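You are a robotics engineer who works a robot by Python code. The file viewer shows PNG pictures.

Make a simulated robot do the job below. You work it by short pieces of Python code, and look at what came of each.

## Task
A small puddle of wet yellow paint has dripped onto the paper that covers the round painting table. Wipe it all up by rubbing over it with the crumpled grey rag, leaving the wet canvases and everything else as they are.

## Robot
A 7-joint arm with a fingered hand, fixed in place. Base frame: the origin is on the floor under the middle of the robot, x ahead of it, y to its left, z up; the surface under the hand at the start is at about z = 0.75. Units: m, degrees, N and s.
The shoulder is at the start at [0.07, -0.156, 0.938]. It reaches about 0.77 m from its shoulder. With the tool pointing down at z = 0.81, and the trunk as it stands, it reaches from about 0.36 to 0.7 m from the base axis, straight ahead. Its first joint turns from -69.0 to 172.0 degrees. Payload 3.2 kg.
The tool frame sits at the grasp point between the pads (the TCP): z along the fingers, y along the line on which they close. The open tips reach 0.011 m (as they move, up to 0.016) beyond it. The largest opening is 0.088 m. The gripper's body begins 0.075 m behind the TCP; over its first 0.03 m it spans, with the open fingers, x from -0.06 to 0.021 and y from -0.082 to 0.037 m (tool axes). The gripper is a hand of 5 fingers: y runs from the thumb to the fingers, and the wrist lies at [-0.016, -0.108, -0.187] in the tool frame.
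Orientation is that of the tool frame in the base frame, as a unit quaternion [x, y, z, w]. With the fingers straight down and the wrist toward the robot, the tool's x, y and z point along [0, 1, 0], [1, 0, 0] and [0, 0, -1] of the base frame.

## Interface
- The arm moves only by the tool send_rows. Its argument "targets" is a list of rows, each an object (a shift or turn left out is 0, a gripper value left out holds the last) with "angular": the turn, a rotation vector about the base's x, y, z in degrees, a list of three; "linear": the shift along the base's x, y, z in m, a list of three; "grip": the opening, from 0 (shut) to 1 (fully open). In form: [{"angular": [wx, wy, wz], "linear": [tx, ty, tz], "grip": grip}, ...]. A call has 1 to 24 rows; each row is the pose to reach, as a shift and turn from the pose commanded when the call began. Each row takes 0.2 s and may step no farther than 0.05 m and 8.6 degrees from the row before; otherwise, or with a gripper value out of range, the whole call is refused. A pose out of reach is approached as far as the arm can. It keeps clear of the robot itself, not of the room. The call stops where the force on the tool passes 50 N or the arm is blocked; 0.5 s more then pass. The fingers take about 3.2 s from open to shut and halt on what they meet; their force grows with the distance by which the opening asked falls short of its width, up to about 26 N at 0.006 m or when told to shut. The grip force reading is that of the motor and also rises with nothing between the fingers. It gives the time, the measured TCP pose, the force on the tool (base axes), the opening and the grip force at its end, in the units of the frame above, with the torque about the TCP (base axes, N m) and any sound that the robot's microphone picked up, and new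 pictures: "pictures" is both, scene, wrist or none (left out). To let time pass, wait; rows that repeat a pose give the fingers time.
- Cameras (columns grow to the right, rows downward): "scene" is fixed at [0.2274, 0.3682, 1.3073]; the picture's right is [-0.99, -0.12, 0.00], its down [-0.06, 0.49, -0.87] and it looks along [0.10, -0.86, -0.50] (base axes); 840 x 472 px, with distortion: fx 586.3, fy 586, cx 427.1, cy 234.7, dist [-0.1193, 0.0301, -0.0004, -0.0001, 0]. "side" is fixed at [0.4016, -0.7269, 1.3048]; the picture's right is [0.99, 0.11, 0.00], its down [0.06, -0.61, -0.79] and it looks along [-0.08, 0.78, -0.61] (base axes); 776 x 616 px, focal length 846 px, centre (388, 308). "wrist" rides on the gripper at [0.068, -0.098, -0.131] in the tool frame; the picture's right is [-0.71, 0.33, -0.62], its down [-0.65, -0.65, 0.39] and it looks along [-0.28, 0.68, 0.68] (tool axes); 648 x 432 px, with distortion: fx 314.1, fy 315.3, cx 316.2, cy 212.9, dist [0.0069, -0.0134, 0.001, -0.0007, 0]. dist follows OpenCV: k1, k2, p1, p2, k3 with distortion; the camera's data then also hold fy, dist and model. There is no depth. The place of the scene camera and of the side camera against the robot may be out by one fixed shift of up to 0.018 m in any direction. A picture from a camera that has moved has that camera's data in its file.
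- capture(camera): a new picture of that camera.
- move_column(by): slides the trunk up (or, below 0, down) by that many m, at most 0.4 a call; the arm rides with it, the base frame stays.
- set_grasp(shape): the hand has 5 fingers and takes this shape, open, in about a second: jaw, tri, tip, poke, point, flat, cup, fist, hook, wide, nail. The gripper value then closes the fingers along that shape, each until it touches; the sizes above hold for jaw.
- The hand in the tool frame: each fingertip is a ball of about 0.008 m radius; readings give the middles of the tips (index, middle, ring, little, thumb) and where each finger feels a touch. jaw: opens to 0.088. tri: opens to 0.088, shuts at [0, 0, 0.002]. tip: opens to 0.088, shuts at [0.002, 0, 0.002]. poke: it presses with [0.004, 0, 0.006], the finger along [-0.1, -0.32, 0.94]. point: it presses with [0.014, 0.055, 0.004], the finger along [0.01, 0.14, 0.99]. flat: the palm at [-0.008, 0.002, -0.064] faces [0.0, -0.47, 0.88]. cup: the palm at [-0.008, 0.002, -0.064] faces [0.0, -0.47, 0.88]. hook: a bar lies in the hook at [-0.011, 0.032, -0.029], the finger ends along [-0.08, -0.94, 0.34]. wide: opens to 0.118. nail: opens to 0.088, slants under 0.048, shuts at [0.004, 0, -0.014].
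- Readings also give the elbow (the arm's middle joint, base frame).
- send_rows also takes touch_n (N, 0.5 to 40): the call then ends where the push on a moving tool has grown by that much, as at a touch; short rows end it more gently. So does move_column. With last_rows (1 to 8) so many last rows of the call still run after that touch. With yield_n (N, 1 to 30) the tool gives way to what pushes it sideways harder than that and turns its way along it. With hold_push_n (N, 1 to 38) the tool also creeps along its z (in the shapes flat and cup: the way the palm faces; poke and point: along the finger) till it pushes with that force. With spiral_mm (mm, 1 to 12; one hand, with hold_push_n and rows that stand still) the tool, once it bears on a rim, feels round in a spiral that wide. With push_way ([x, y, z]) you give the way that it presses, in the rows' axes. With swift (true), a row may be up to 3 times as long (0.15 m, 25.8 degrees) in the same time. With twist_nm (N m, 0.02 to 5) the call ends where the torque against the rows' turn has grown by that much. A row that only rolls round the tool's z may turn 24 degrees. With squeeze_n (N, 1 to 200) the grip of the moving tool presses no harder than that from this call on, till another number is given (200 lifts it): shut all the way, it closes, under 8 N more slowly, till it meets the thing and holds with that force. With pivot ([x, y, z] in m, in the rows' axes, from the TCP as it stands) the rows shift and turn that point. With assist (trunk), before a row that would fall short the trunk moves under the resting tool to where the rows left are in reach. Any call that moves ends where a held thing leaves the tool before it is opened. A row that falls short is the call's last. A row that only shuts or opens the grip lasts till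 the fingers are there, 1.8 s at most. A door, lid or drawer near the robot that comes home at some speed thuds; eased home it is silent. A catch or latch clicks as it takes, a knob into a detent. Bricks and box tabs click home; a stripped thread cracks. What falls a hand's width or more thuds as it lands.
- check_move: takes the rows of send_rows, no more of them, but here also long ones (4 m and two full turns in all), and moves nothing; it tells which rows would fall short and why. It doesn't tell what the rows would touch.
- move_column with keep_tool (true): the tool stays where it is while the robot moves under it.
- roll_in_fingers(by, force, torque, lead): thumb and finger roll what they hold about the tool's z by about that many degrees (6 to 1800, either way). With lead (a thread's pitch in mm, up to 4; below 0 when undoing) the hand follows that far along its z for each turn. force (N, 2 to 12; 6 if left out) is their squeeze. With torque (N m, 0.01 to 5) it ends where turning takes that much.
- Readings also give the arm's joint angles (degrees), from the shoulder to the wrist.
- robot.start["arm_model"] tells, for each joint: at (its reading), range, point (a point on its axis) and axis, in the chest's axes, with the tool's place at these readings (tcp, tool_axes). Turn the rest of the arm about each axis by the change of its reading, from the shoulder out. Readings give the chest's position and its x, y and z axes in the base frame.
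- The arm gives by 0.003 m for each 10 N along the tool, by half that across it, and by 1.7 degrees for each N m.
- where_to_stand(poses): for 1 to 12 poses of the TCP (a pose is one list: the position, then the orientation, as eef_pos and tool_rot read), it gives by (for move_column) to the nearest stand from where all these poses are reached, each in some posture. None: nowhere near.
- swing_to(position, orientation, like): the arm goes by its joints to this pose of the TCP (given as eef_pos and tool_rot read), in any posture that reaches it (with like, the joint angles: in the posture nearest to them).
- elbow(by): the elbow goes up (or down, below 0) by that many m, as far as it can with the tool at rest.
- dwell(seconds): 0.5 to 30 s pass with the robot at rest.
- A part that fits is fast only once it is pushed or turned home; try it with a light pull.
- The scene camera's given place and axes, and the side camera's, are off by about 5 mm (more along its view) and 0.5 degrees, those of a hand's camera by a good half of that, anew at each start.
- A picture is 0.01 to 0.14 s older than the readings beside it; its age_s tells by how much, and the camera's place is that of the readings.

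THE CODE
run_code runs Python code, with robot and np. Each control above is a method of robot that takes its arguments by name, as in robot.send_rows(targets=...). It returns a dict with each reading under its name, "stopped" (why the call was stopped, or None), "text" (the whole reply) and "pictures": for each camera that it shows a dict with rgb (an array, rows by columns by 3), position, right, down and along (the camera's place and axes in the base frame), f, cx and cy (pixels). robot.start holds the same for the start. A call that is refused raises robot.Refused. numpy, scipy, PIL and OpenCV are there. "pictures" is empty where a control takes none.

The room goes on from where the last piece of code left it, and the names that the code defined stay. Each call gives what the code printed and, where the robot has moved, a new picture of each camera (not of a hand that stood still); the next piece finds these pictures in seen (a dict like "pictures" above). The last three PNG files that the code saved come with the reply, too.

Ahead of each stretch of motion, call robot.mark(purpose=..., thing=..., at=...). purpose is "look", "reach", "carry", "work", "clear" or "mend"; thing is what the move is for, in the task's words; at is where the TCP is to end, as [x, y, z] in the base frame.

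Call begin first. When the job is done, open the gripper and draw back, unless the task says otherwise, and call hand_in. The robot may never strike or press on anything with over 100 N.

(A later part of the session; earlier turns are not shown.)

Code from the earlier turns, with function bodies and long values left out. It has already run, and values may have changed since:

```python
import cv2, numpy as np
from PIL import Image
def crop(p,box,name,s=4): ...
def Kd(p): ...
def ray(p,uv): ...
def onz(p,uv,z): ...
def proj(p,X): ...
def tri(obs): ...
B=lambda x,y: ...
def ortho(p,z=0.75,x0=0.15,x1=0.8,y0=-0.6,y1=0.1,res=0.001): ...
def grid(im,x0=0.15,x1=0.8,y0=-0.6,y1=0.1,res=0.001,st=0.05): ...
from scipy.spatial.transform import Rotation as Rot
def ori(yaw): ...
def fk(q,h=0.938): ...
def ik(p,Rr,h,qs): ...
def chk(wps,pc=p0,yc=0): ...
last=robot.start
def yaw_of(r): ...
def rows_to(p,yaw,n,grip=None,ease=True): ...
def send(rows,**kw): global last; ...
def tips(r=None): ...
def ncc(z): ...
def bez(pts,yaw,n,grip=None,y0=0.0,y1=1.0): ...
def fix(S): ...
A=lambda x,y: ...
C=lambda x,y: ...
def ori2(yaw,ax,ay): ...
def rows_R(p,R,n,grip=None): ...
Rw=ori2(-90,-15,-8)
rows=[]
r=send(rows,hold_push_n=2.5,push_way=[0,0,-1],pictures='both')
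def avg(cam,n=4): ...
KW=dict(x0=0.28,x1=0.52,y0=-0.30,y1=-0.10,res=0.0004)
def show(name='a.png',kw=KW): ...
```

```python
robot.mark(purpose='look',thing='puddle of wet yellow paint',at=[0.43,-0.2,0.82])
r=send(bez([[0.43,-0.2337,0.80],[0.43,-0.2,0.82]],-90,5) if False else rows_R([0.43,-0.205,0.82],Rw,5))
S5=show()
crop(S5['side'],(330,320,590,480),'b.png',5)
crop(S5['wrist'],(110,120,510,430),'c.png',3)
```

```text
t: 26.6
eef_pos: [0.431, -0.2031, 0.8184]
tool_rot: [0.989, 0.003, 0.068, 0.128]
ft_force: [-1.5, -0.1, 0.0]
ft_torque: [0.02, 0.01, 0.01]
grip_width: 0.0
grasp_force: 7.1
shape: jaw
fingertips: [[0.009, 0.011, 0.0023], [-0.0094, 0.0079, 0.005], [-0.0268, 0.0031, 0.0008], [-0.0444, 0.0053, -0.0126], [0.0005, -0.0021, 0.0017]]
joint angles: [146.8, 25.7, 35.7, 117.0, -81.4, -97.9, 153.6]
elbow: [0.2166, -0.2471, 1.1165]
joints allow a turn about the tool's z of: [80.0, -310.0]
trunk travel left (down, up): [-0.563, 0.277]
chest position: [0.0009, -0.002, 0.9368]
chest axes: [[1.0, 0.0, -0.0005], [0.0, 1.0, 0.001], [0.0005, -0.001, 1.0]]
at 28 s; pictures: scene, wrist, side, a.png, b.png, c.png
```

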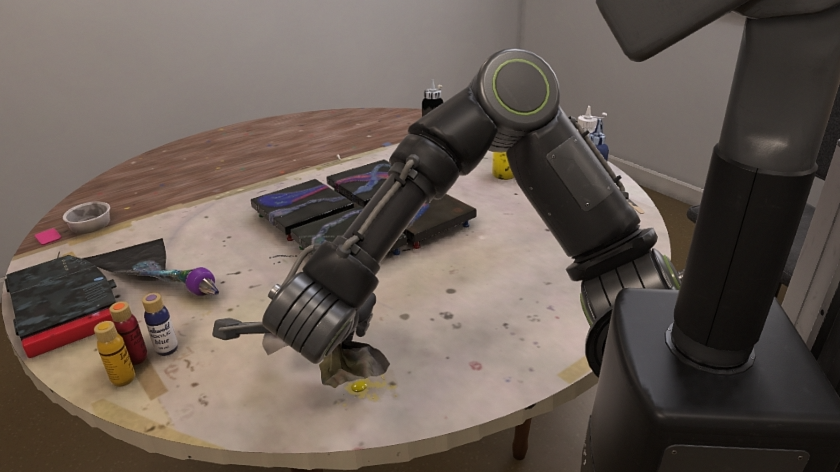

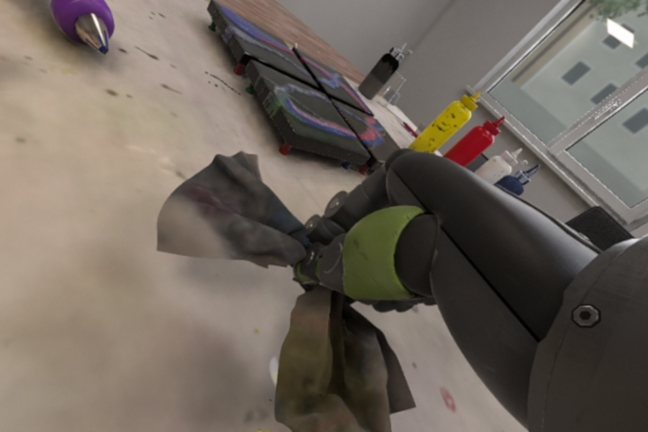

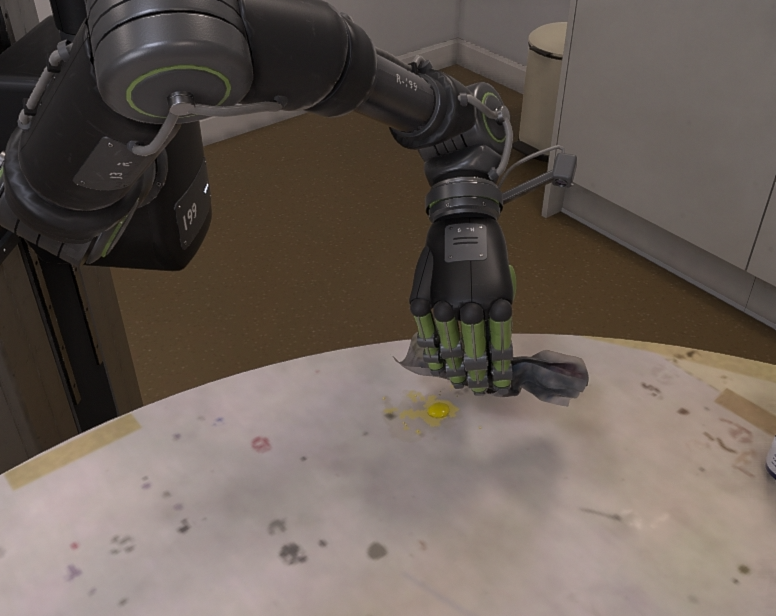

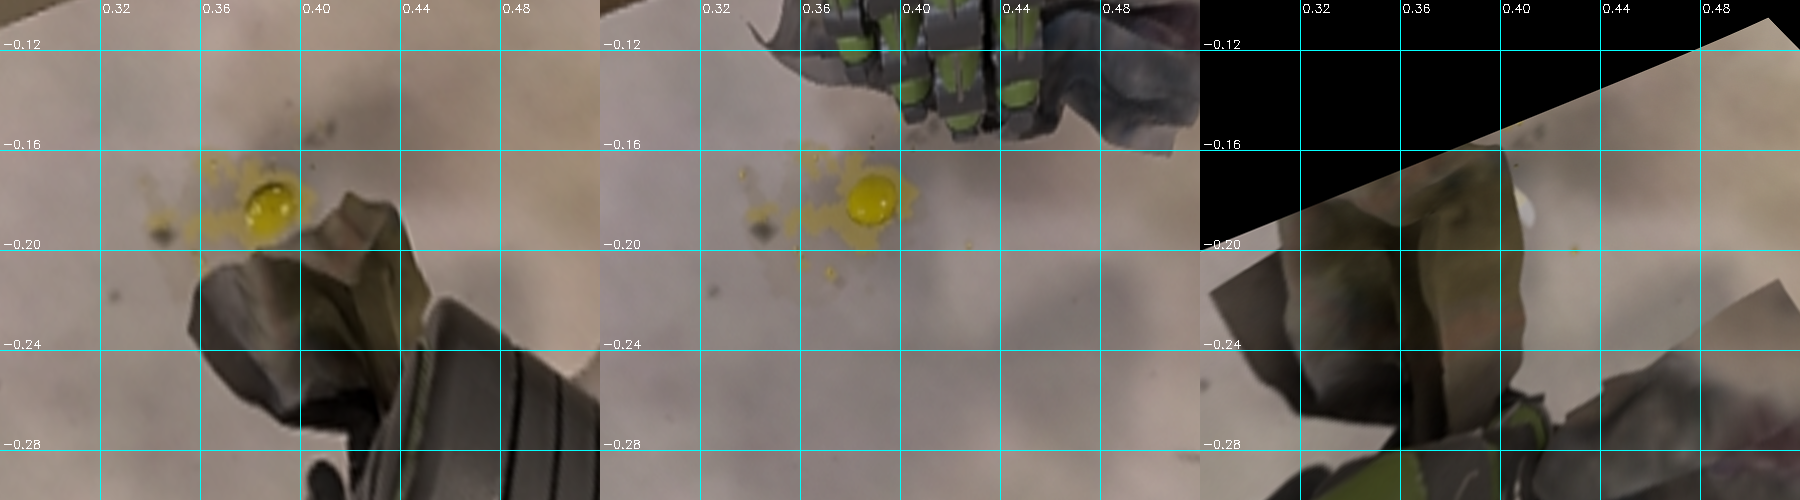

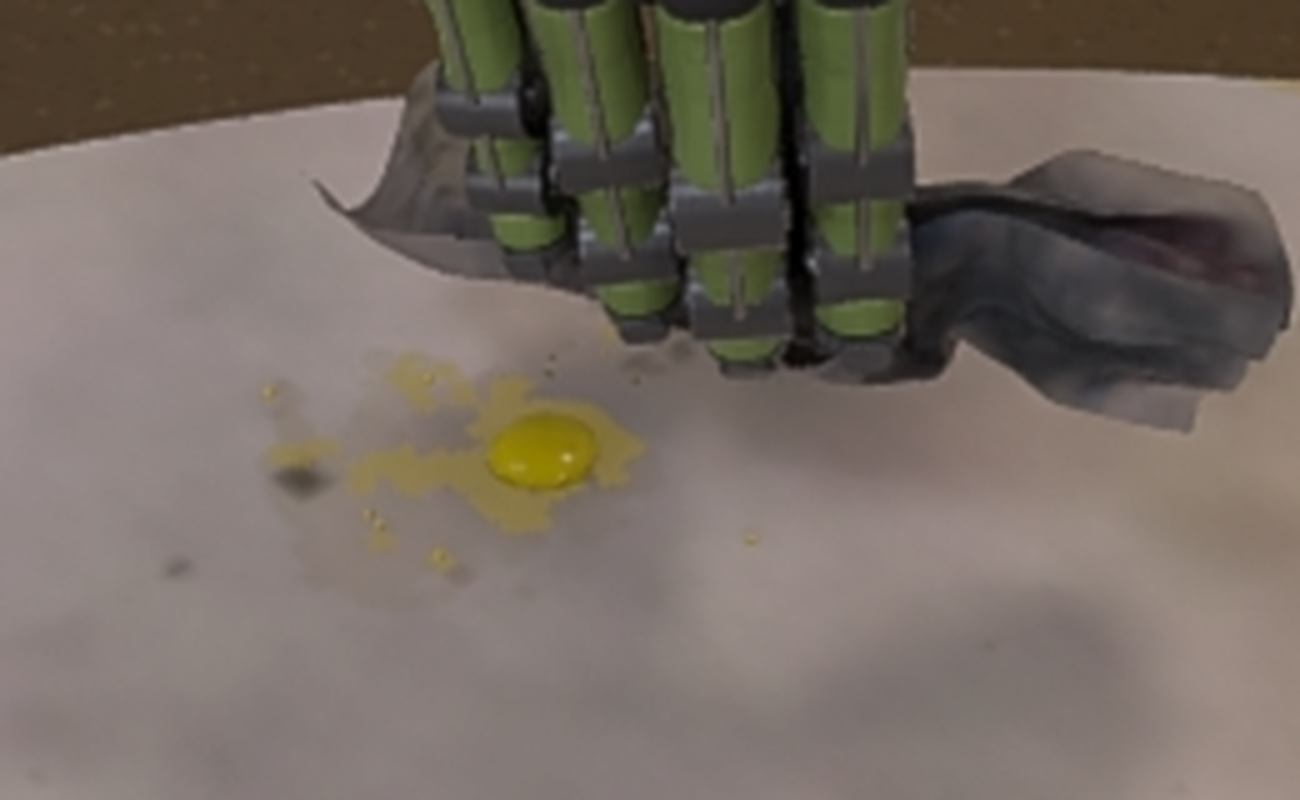

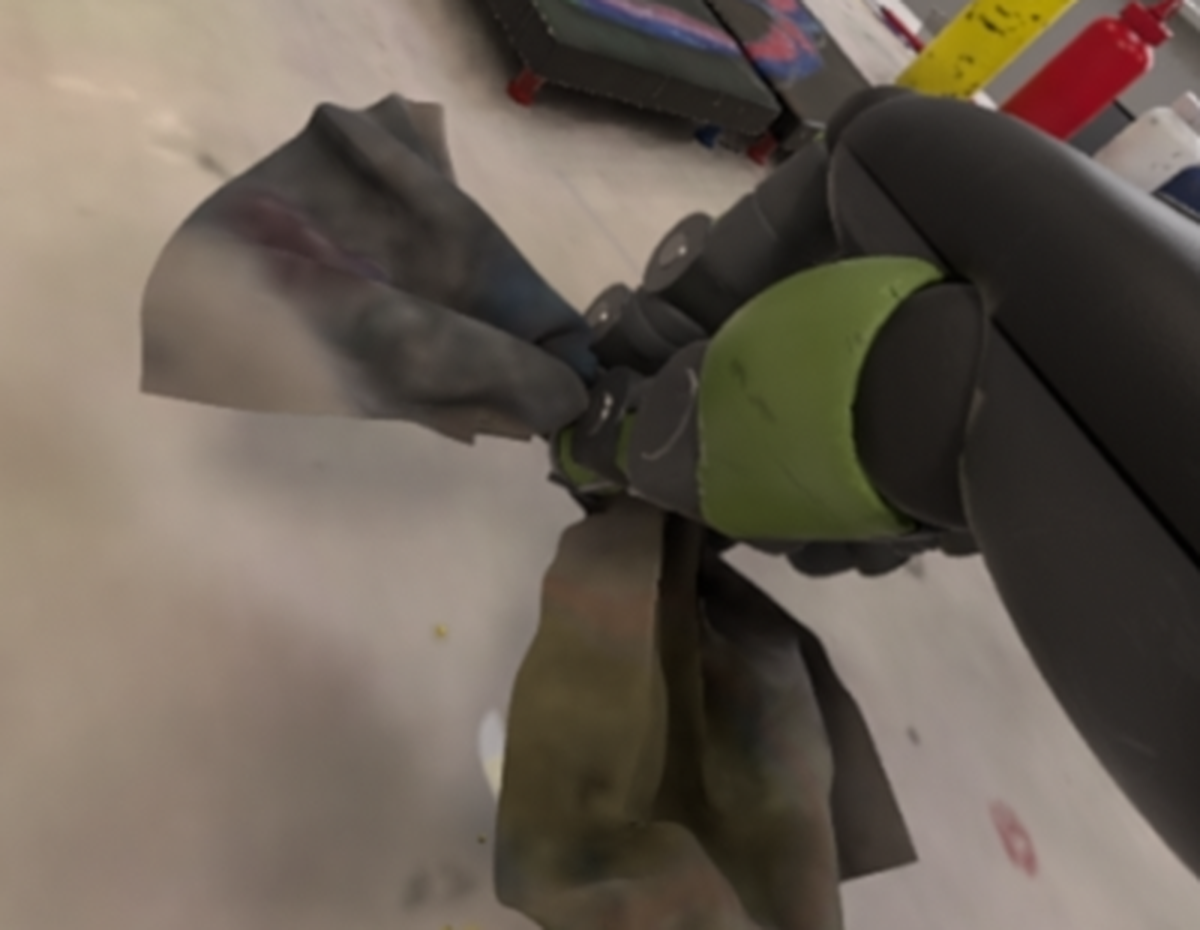

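```python
robot.mark(purpose='work',thing='puddle of wet yellow paint',at=[0.40,-0.21,0.763])
send(rows_R([0.428,-0.208,0.7655],Rw,6))
def path_rows(pts):
    pc=np.array(last['eef_pos'])
    return [{'linear':[float(x-pc[0]),float(y-pc[1]),0.0]} for x,y in pts]
# slow small circles on the blob
pts=[]
for i in range(1,25):
    th=2*np.pi*i/12;k=min(1,i/4)
    pts.append((0.426+0.016*k*np.sin(th),-0.207+0.011*k*np.cos(th)))
r=send(path_rows(pts),hold_push_n=1.5,push_way=[0,0,-1],pictures='both')
crop(r['pictures']['wrist'],(110,120,510,430),'a.png',3)
crop(r['pictures']['scene'],(270,300,470,440),'b.png',5)
```

```text
t: 29.4
eef_pos: [0.4291, -0.2097, 0.7654]
tool_rot: [0.989, -0.001, 0.069, 0.132]
ft_force: [0.5, 1.4, 0.3]
ft_torque: [-0.02, -0.01, -0.01]
grip_width: 0.0
grasp_force: 7.2
shape: jaw
fingertips: [[0.009, 0.011, 0.0023], [-0.0094, 0.0079, 0.005], [-0.0268, 0.0031, 0.0008], [-0.0444, 0.0053, -0.0126], [0.0005, -0.0021, 0.0017]]
joint angles: [140.0, 24.0, 32.8, 118.3, -85.3, -93.2, 160.8]
elbow: [0.2397, -0.2447, 1.1028]
joints allow a turn about the tool's z of: [20.0, -60.0]
trunk travel left (down, up): [-0.563, 0.277]
chest position: [0.0011, -0.002, 0.9371]
chest axes: [[1.0, 0.0, -0.0007], [0.0, 1.0, 0.001], [0.0007, -0.001, 1.0]]
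t: 34.9
eef_pos: [0.4245, -0.1959, 0.7635]
tool_rot: [0.989, -0.001, 0.068, 0.132]
ft_force: [-0.4, -1.2, 1.9]
ft_torque: [-0.05, 0.02, -0.03]
grip_width: 0.0
grasp_force: 15.8
shape: jaw
fingertips: [[0.009, 0.011, 0.0023], [-0.011, 0.0077, 0.0053], [-0.0276, 0.0015, 0.0004], [-0.0446, 0.0035, -0.013], [0.0019, -0.0018, -0.0002]]
touch: [-, [-0.015, 0.0078, 0.014], -, -, -]
joint angles: [140.5, 19.6, 32.9, 117.8, -81.5, -91.5, 162.1]
elbow: [0.2388, -0.2273, 1.1073]
joints allow a turn about the tool's z of: [60.0, -60.0]
trunk travel left (down, up): [-0.563, 0.277]
chest position: [0.0007, -0.0019, 0.9372]
chest axes: [[1.0, 0.0, -0.0003], [0.0, 1.0, 0.0008], [0.0003, -0.0008, 1.0]]
at 36 s; pictures: scene, wrist, side, a.png, b.png
```

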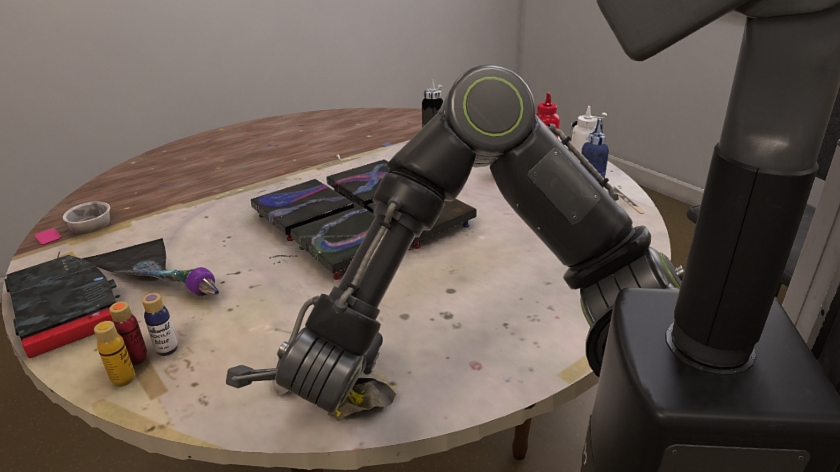

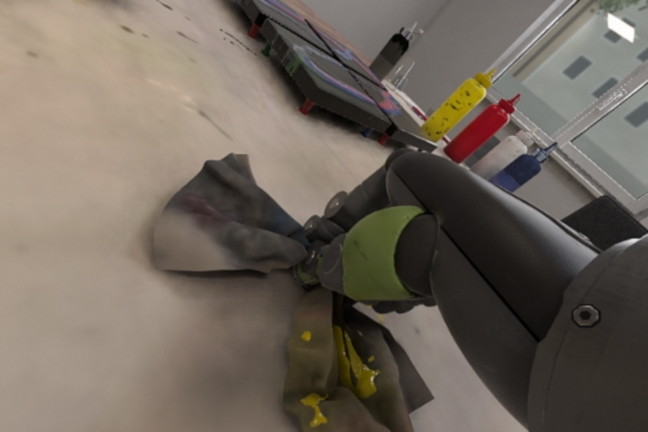

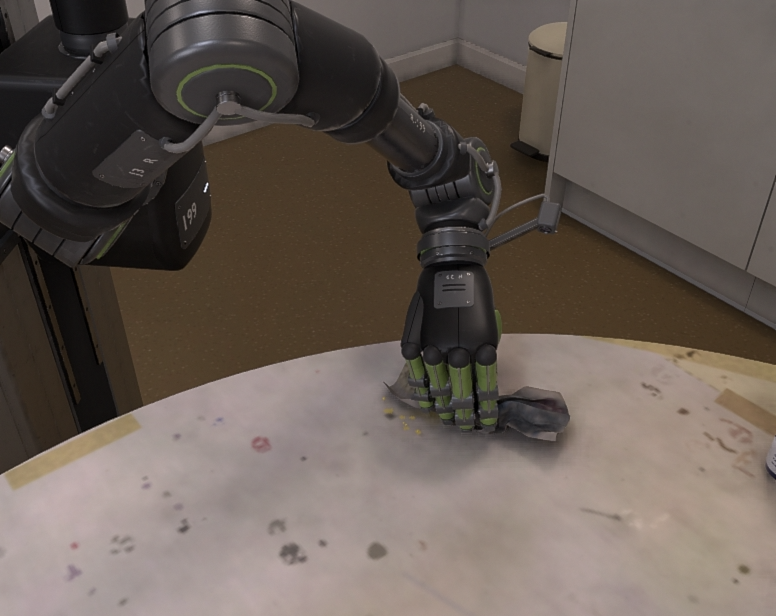

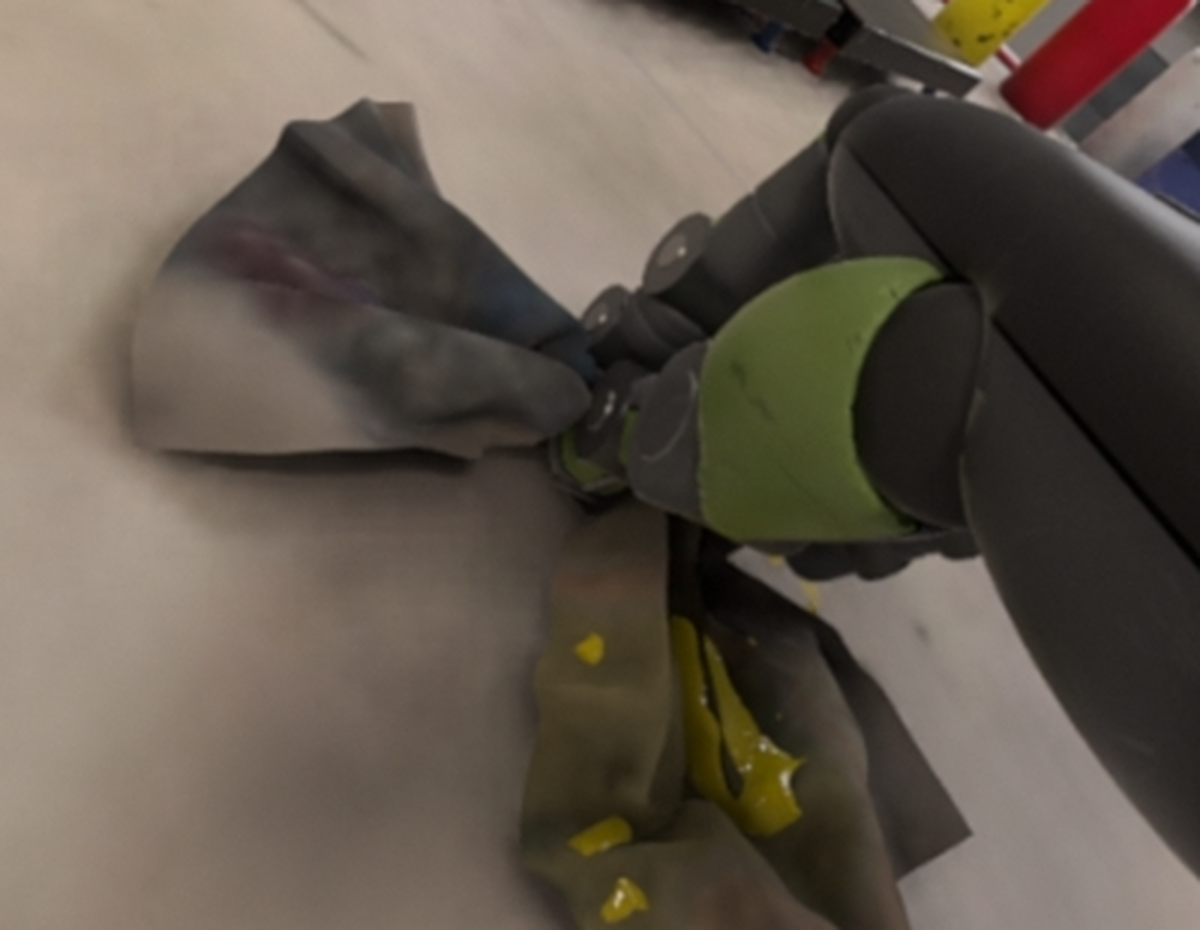

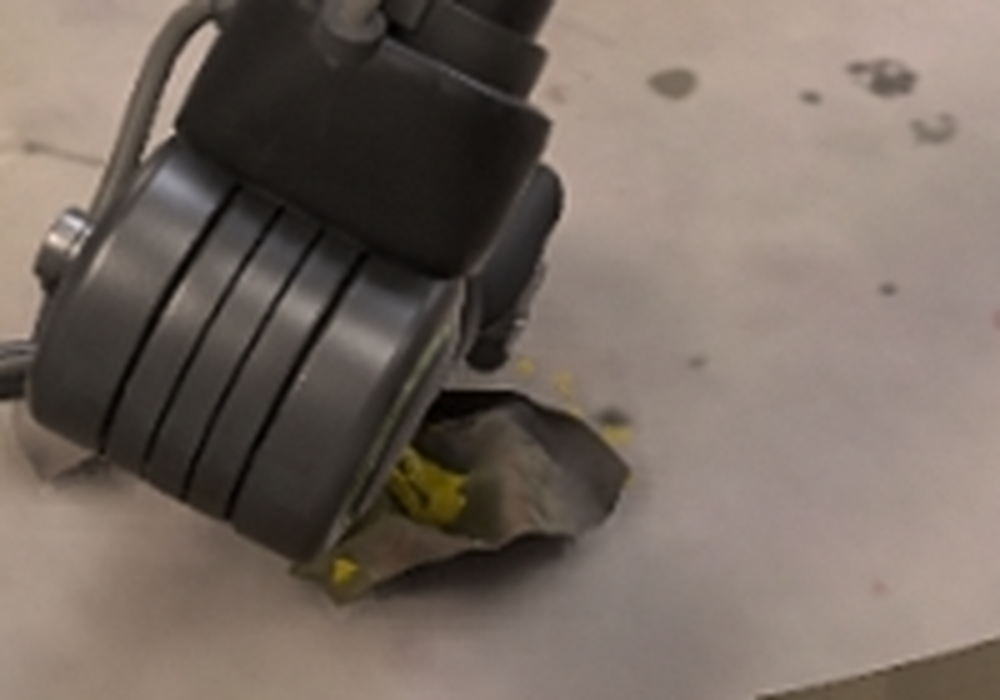

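```python
def bezR(pts,R,n,y0=0.0,y1=1.0,grip=None):
    pc=np.array(last['eef_pos']);Rc=Rot.from_quat(last['tool_rot'])
    w=np.degrees((R*Rc.inv()).as_rotvec())
    ctrl=[pc]+[np.array(p,float) for p in pts];rows=[]
    for i in range(1,n+1):
        t=i/n;s=0.5-0.5*np.cos(np.pi*t)
        c=ctrl
        while len(c)>1: c=[(1-s)*a+s*b for a,b in zip(c[:-1],c[1:])]
        sy=0.5-0.5*np.cos(np.pi*np.clip((t-y0)/(y1-y0),0,1))
        r={'linear':[float(v) for v in c[0]-pc],'angular':[float(v) for v in w*sy]}
        if grip is not None:r['grip']=grip
        rows.append(r)
    return rows
Rw2=ori2(-90,-3,18)
print(robot.check_move(targets=[rows_R(p,Rw2,1)[0] for p in ([0.35,-0.165,0.82],[0.35,-0.165,0.762],[0.29,-0.165,0.762],[0.28,-0.21,0.762],[0.39,-0.21,0.762],[0.38,-0.13,0.762])])['text'])
rows=bezR([[0.4245,-0.196,0.82],[0.39,-0.18,0.825],[0.35,-0.168,0.82]],Rw2,9,y0=0.2)
c=robot.check_move(targets=rows)['text'];print(c)
if c.startswith('every'):
    robot.mark(purpose='carry',thing='crumpled grey rag',at=[0.35,-0.168,0.82])
    send(rows)
    S6=show()
    crop(S6['side'],(300,300,560,460),'b.png',5)
    crop(S6['wrist'],(110,120,510,430),'c.png',3)
```

```text
every row is in reach
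fingertips at the last pose, as now bent (base frame): [[0.388, -0.142, 0.757], [0.368, -0.138, 0.76], [0.354, -0.131, 0.77], [0.342, -0.133, 0.787], [0.381, -0.128, 0.761]]
every row is in reach
fingertips at the last pose, as now bent (base frame): [[0.358, -0.18, 0.815], [0.338, -0.176, 0.818], [0.324, -0.169, 0.828], [0.312, -0.171, 0.845], [0.351, -0.166, 0.819]]
t: 37.8
eef_pos: [0.3492, -0.1685, 0.8202]
tool_rot: [0.988, 0.0, -0.153, 0.027]
ft_force: [-0.2, 0.2, 0.3]
ft_torque: [-0.02, 0.04, -0.02]
grip_width: 0.0
grasp_force: 6.7
shape: jaw
fingertips: [[0.0096, 0.0112, 0.0017], [-0.0092, 0.0075, 0.0061], [-0.0279, 0.0008, 0.0004], [-0.0433, 0.0017, -0.0128], [0.0014, -0.0027, 0.0009]]
joint angles: [150.1, 27.2, 37.7, 116.2, -57.2, -103.0, 137.6]
elbow: [0.2048, -0.2565, 1.1213]
joints allow a turn about the tool's z of: [90.0, -290.0]
trunk travel left (down, up): [-0.563, 0.277]
chest position: [0.0009, -0.002, 0.9373]
chest axes: [[1.0, 0.0, -0.0005], [0.0, 1.0, 0.0009], [0.0005, -0.0009, 1.0]]
at 40 s; pictures: scene, wrist, side, a.png, b.png, c.png
```

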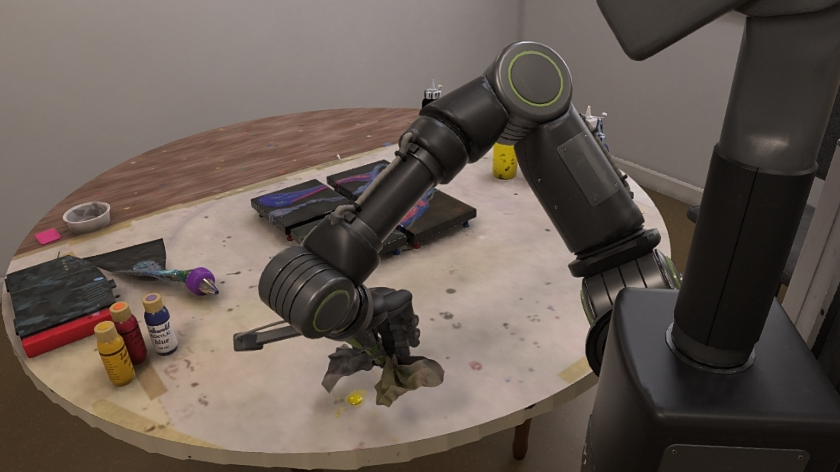

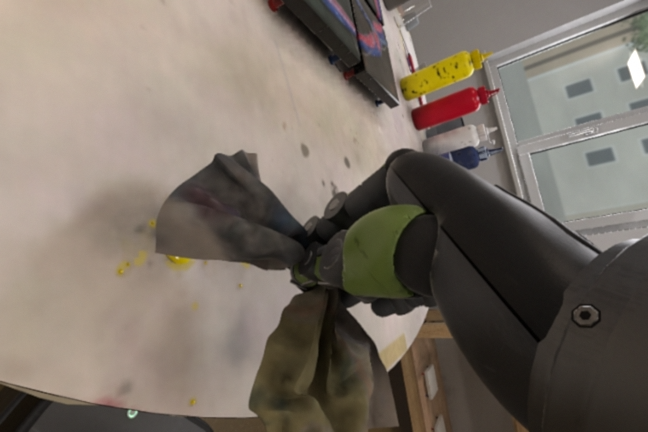

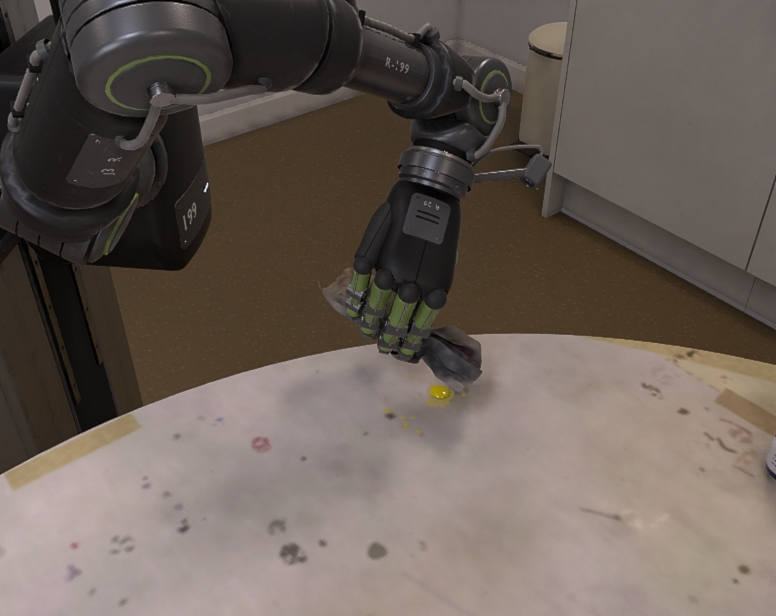

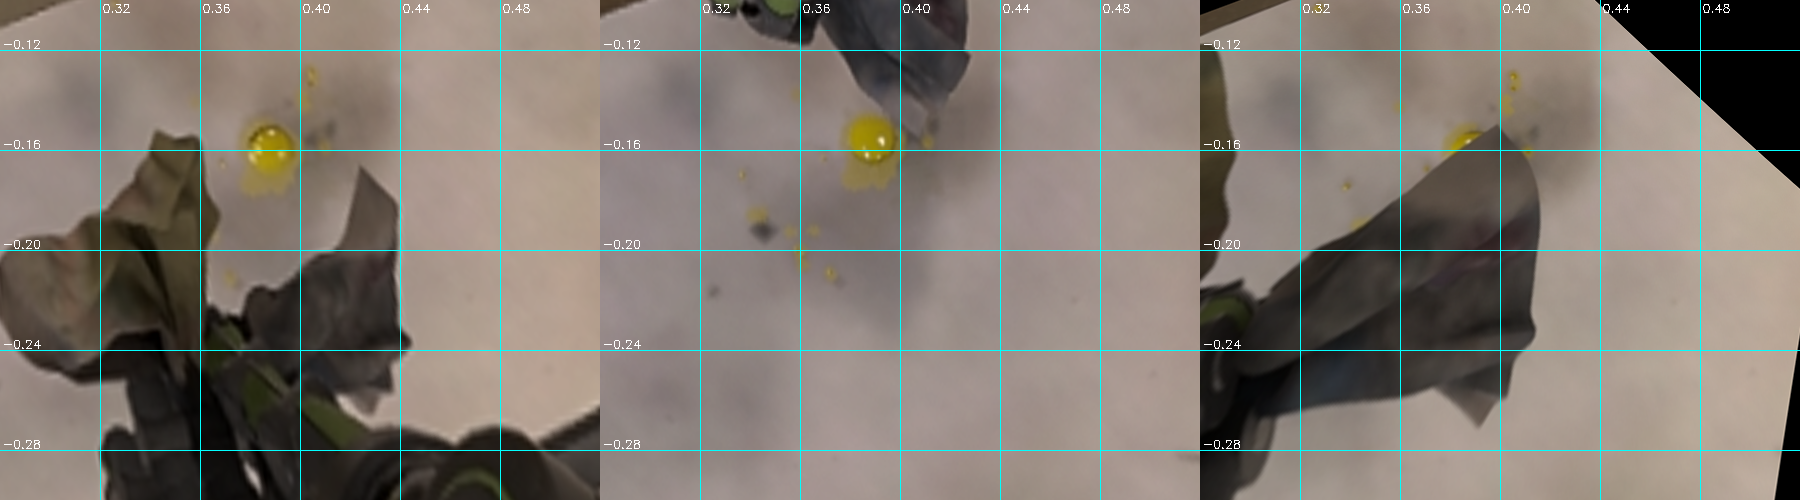

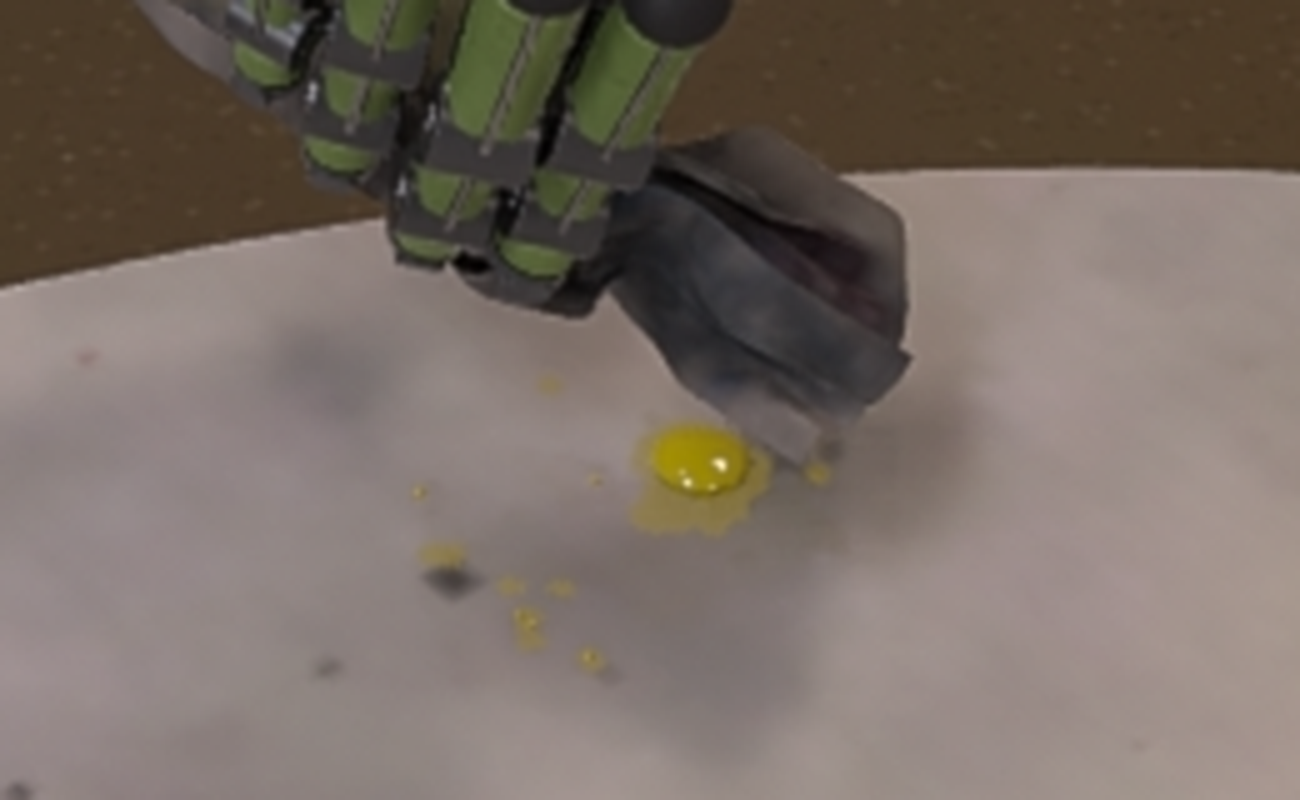

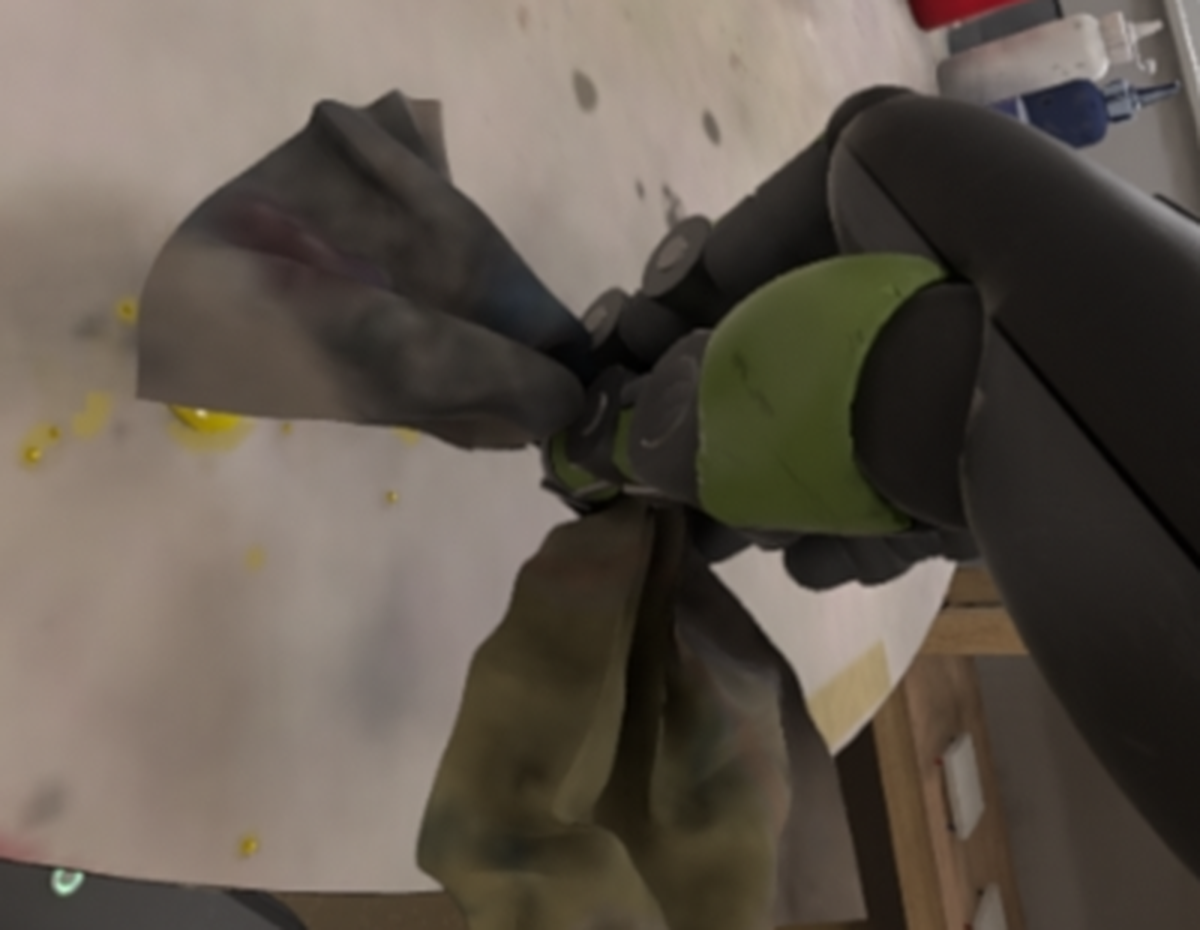

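```python
print(onz(S6['wrist'],(110+248/3-.5,120+846/3-.5),0.75))
robot.mark(purpose='work',thing='puddle of wet yellow paint',at=[0.345,-0.153,0.764])
send(rows_R([0.346,-0.153,0.777],Rw2,5))
r=send([{'linear':[-0.0003*i,0,-0.003*i]} for i in range(1,8)],touch_n=2,pictures='both')
print(tips())
crop(r['pictures']['wrist'],(110,120,510,430),'a.png',3)
crop(r['pictures']['scene'],(290,320,490,460),'b.png',5)
crop(robot.capture(camera='side')['pictures']['side'],(300,300,560,460),'c.png',5)
```

```text
[ 0.3272 -0.1029  0.75  ]
t: 41.0
eef_pos: [0.3464, -0.1519, 0.7768]
tool_rot: [0.987, 0.0, -0.158, 0.027]
ft_force: [-0.4, -0.1, -0.6]
ft_torque: [-0.01, 0.02, 0.05]
grip_width: 0.0
grasp_force: 6.8
shape: jaw
fingertips: [[0.0096, 0.0112, 0.0017], [-0.0092, 0.0075, 0.0061], [-0.0279, 0.0008, 0.0004], [-0.0433, 0.0017, -0.0128], [0.0014, -0.0027, 0.0009]]
joint angles: [143.2, 23.0, 38.0, 116.2, -57.7, -97.5, 142.6]
elbow: [0.2292, -0.2384, 1.1157]
joints allow a turn about the tool's z of: [90.0, -300.0]
trunk travel left (down, up): [-0.563, 0.277]
chest position: [0.0009, -0.0019, 0.9371]
chest axes: [[1.0, 0.0, -0.0006], [0.0, 1.0, 0.0008], [0.0006, -0.0008, 1.0]]
t: 43.2
eef_pos: [0.3456, -0.1527, 0.7624]
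tool_rot: [0.987, 0.0, -0.158, 0.027]
ft_force: [0.2, -0.9, 2.5]
ft_torque: [-0.05, -0.01, 0.02]
grip_width: 0.0
grasp_force: 9.3
shape: jaw
fingertips: [[0.0107, 0.0109, 0.0025], [-0.0074, 0.0072, 0.0054], [-0.0279, 0.0008, 0.0004], [-0.0433, 0.0017, -0.0128], [0.0014, -0.0027, 0.0009]]
touch: [[0.0154, 0.0135, 0.0085], -, -, -, -]
joint angles: [141.9, 22.1, 36.9, 116.8, -58.3, -95.2, 143.6]
elbow: [0.2349, -0.2339, 1.1089]
joints allow a turn about the tool's z of: [90.0, -310.0]
trunk travel left (down, up): [-0.563, 0.277]
chest position: [0.0007, -0.002, 0.9371]
chest axes: [[1.0, 0.0, -0.0003], [0.0, 1.0, 0.0009], [0.0003, -0.0009, 1.0]]
stopped in row 7: the force on the tool changed by as much as was asked; the commanded pose now lies on the row's line, as far along as the tool got
[[ 0.3551 -0.1638  0.7573]
 [ 0.3369 -0.1601  0.76  ]
 [ 0.319  -0.1533  0.7708]
 [ 0.3085 -0.1533  0.7881]
 [ 0.3466 -0.1501  0.761 ]]
at 45 s; pictures: scene, wrist, side, a.png, b.png, c.png
```

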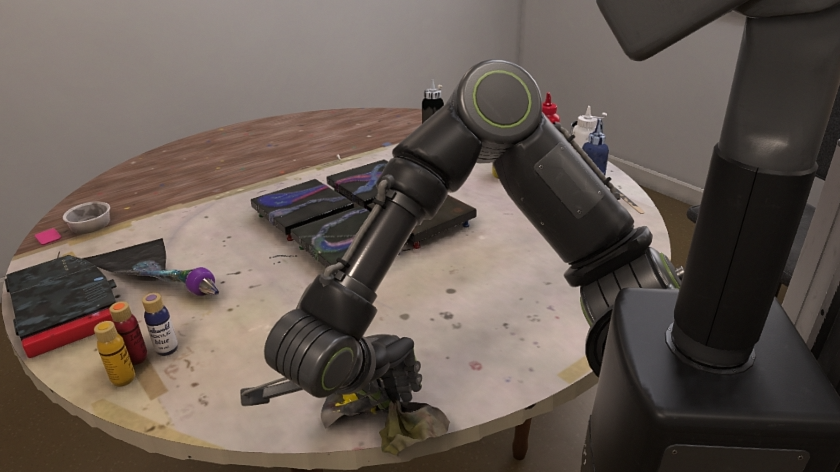

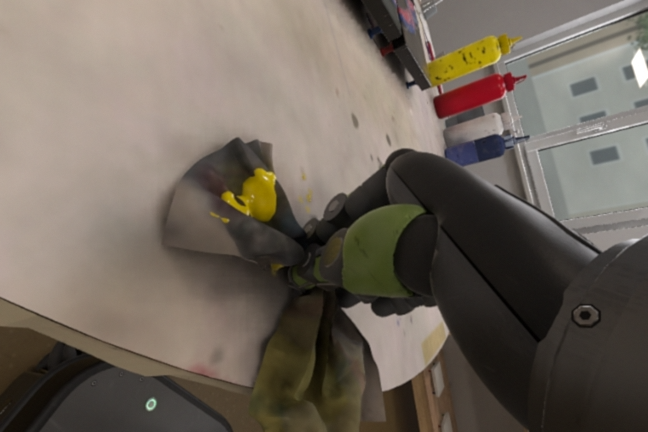

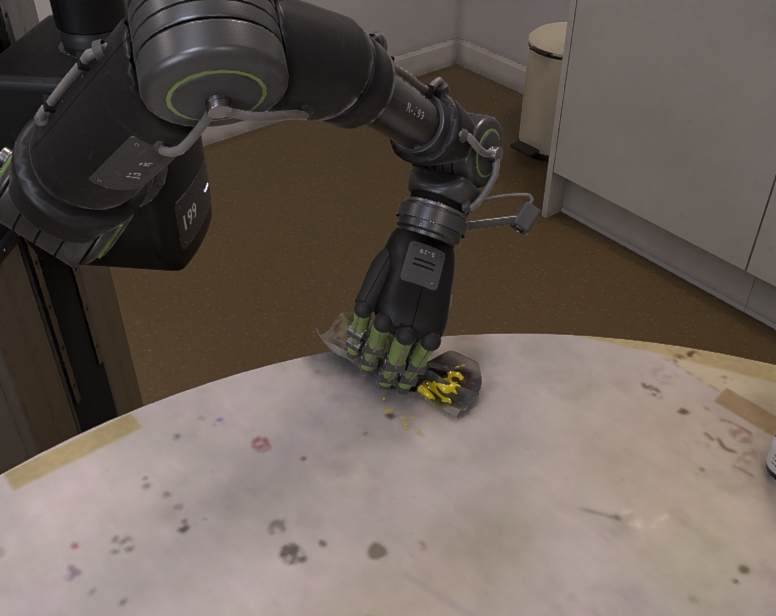

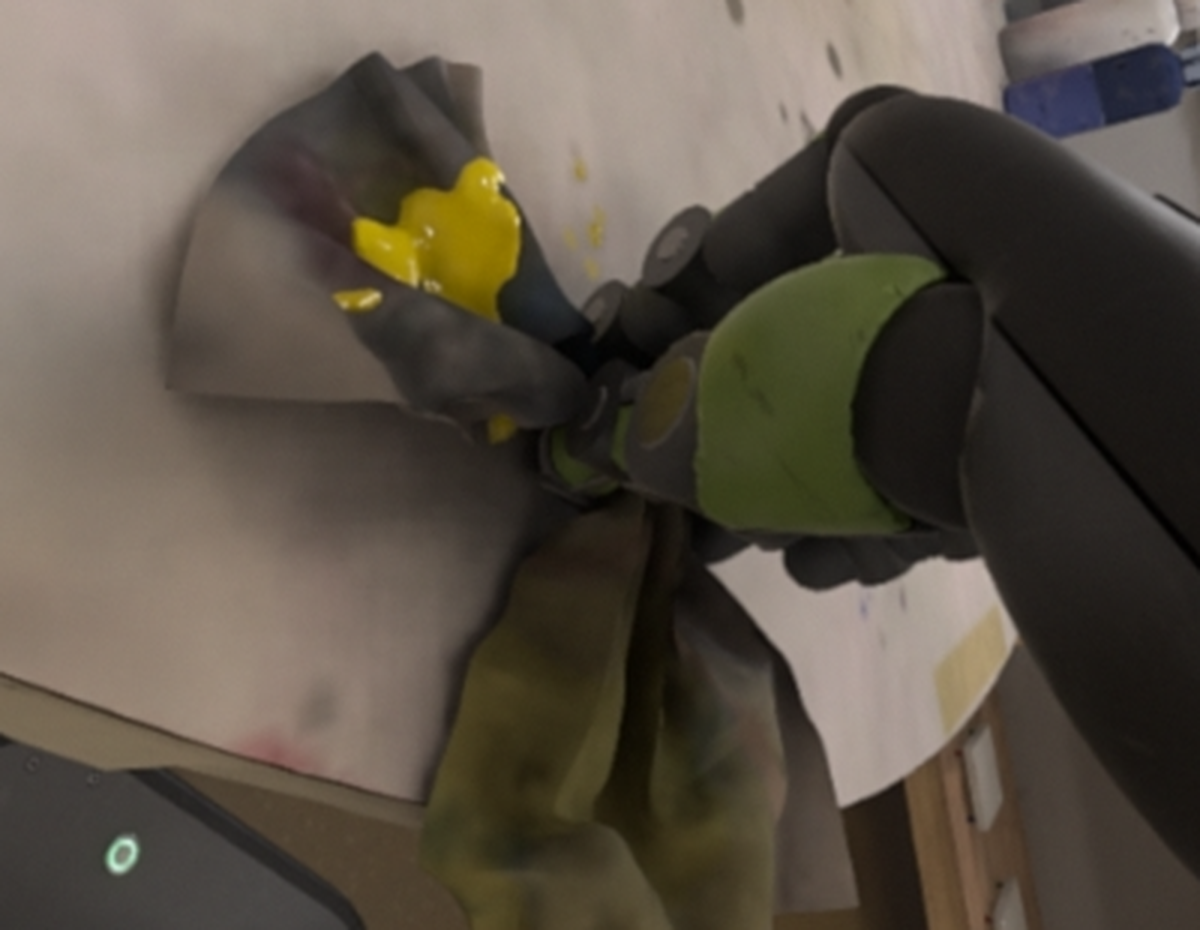

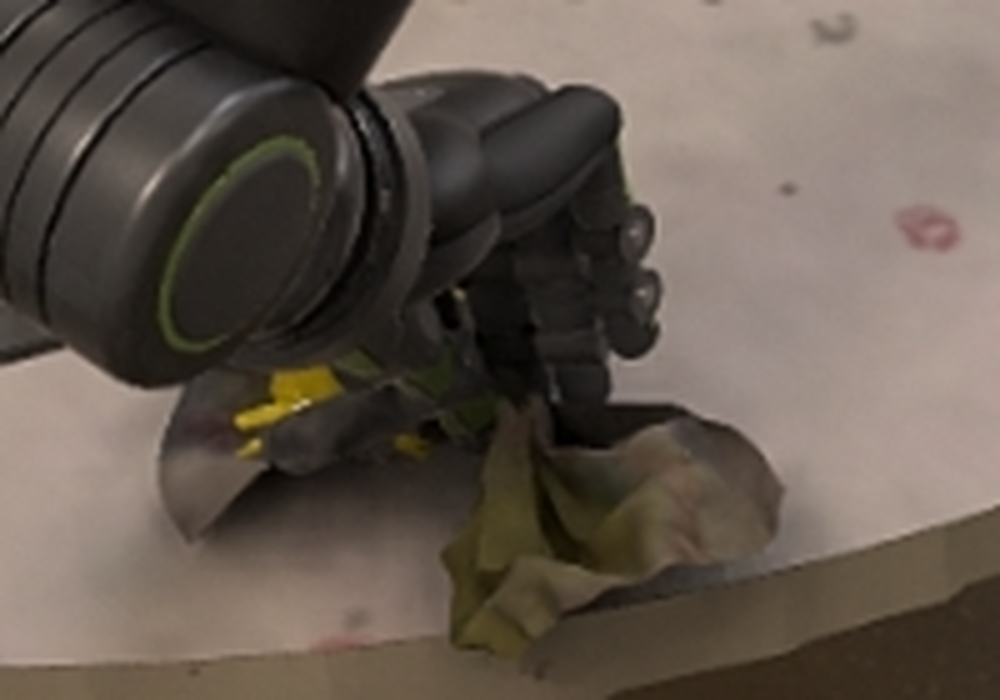

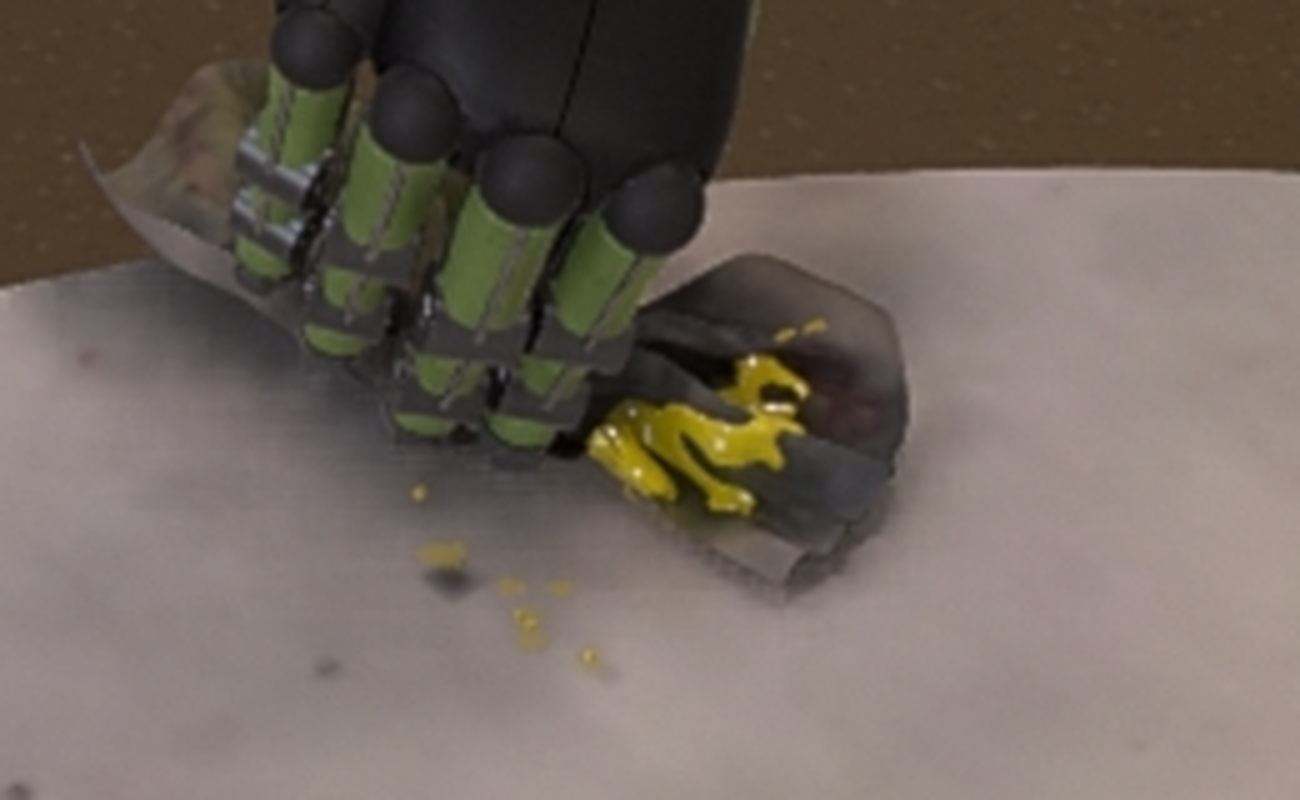

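```python
def yel(p,box):
    a=np.asarray(p['rgb']).astype(int)[box[1]:box[3],box[0]:box[2]]
    return int(((a[...,0]>110)&(a[...,1]>95)&(a[...,2]<0.35*a[...,0])).sum())
def cap(c): return robot.capture(camera=c)['pictures'][c]
print(yel(r['pictures']['wrist'],(150,130,320,290)),yel(seen['wrist'],(150,130,320,290)))
last=robot.dwell(seconds=3)
w=cap('wrist');print(last['t'],yel(w,(150,130,320,290)))
crop(w,(110,120,510,430),'a.png',3)
```

```text
1478 1380
48.7 1299
at 49 s; pictures: scene, wrist, side, a.png
```

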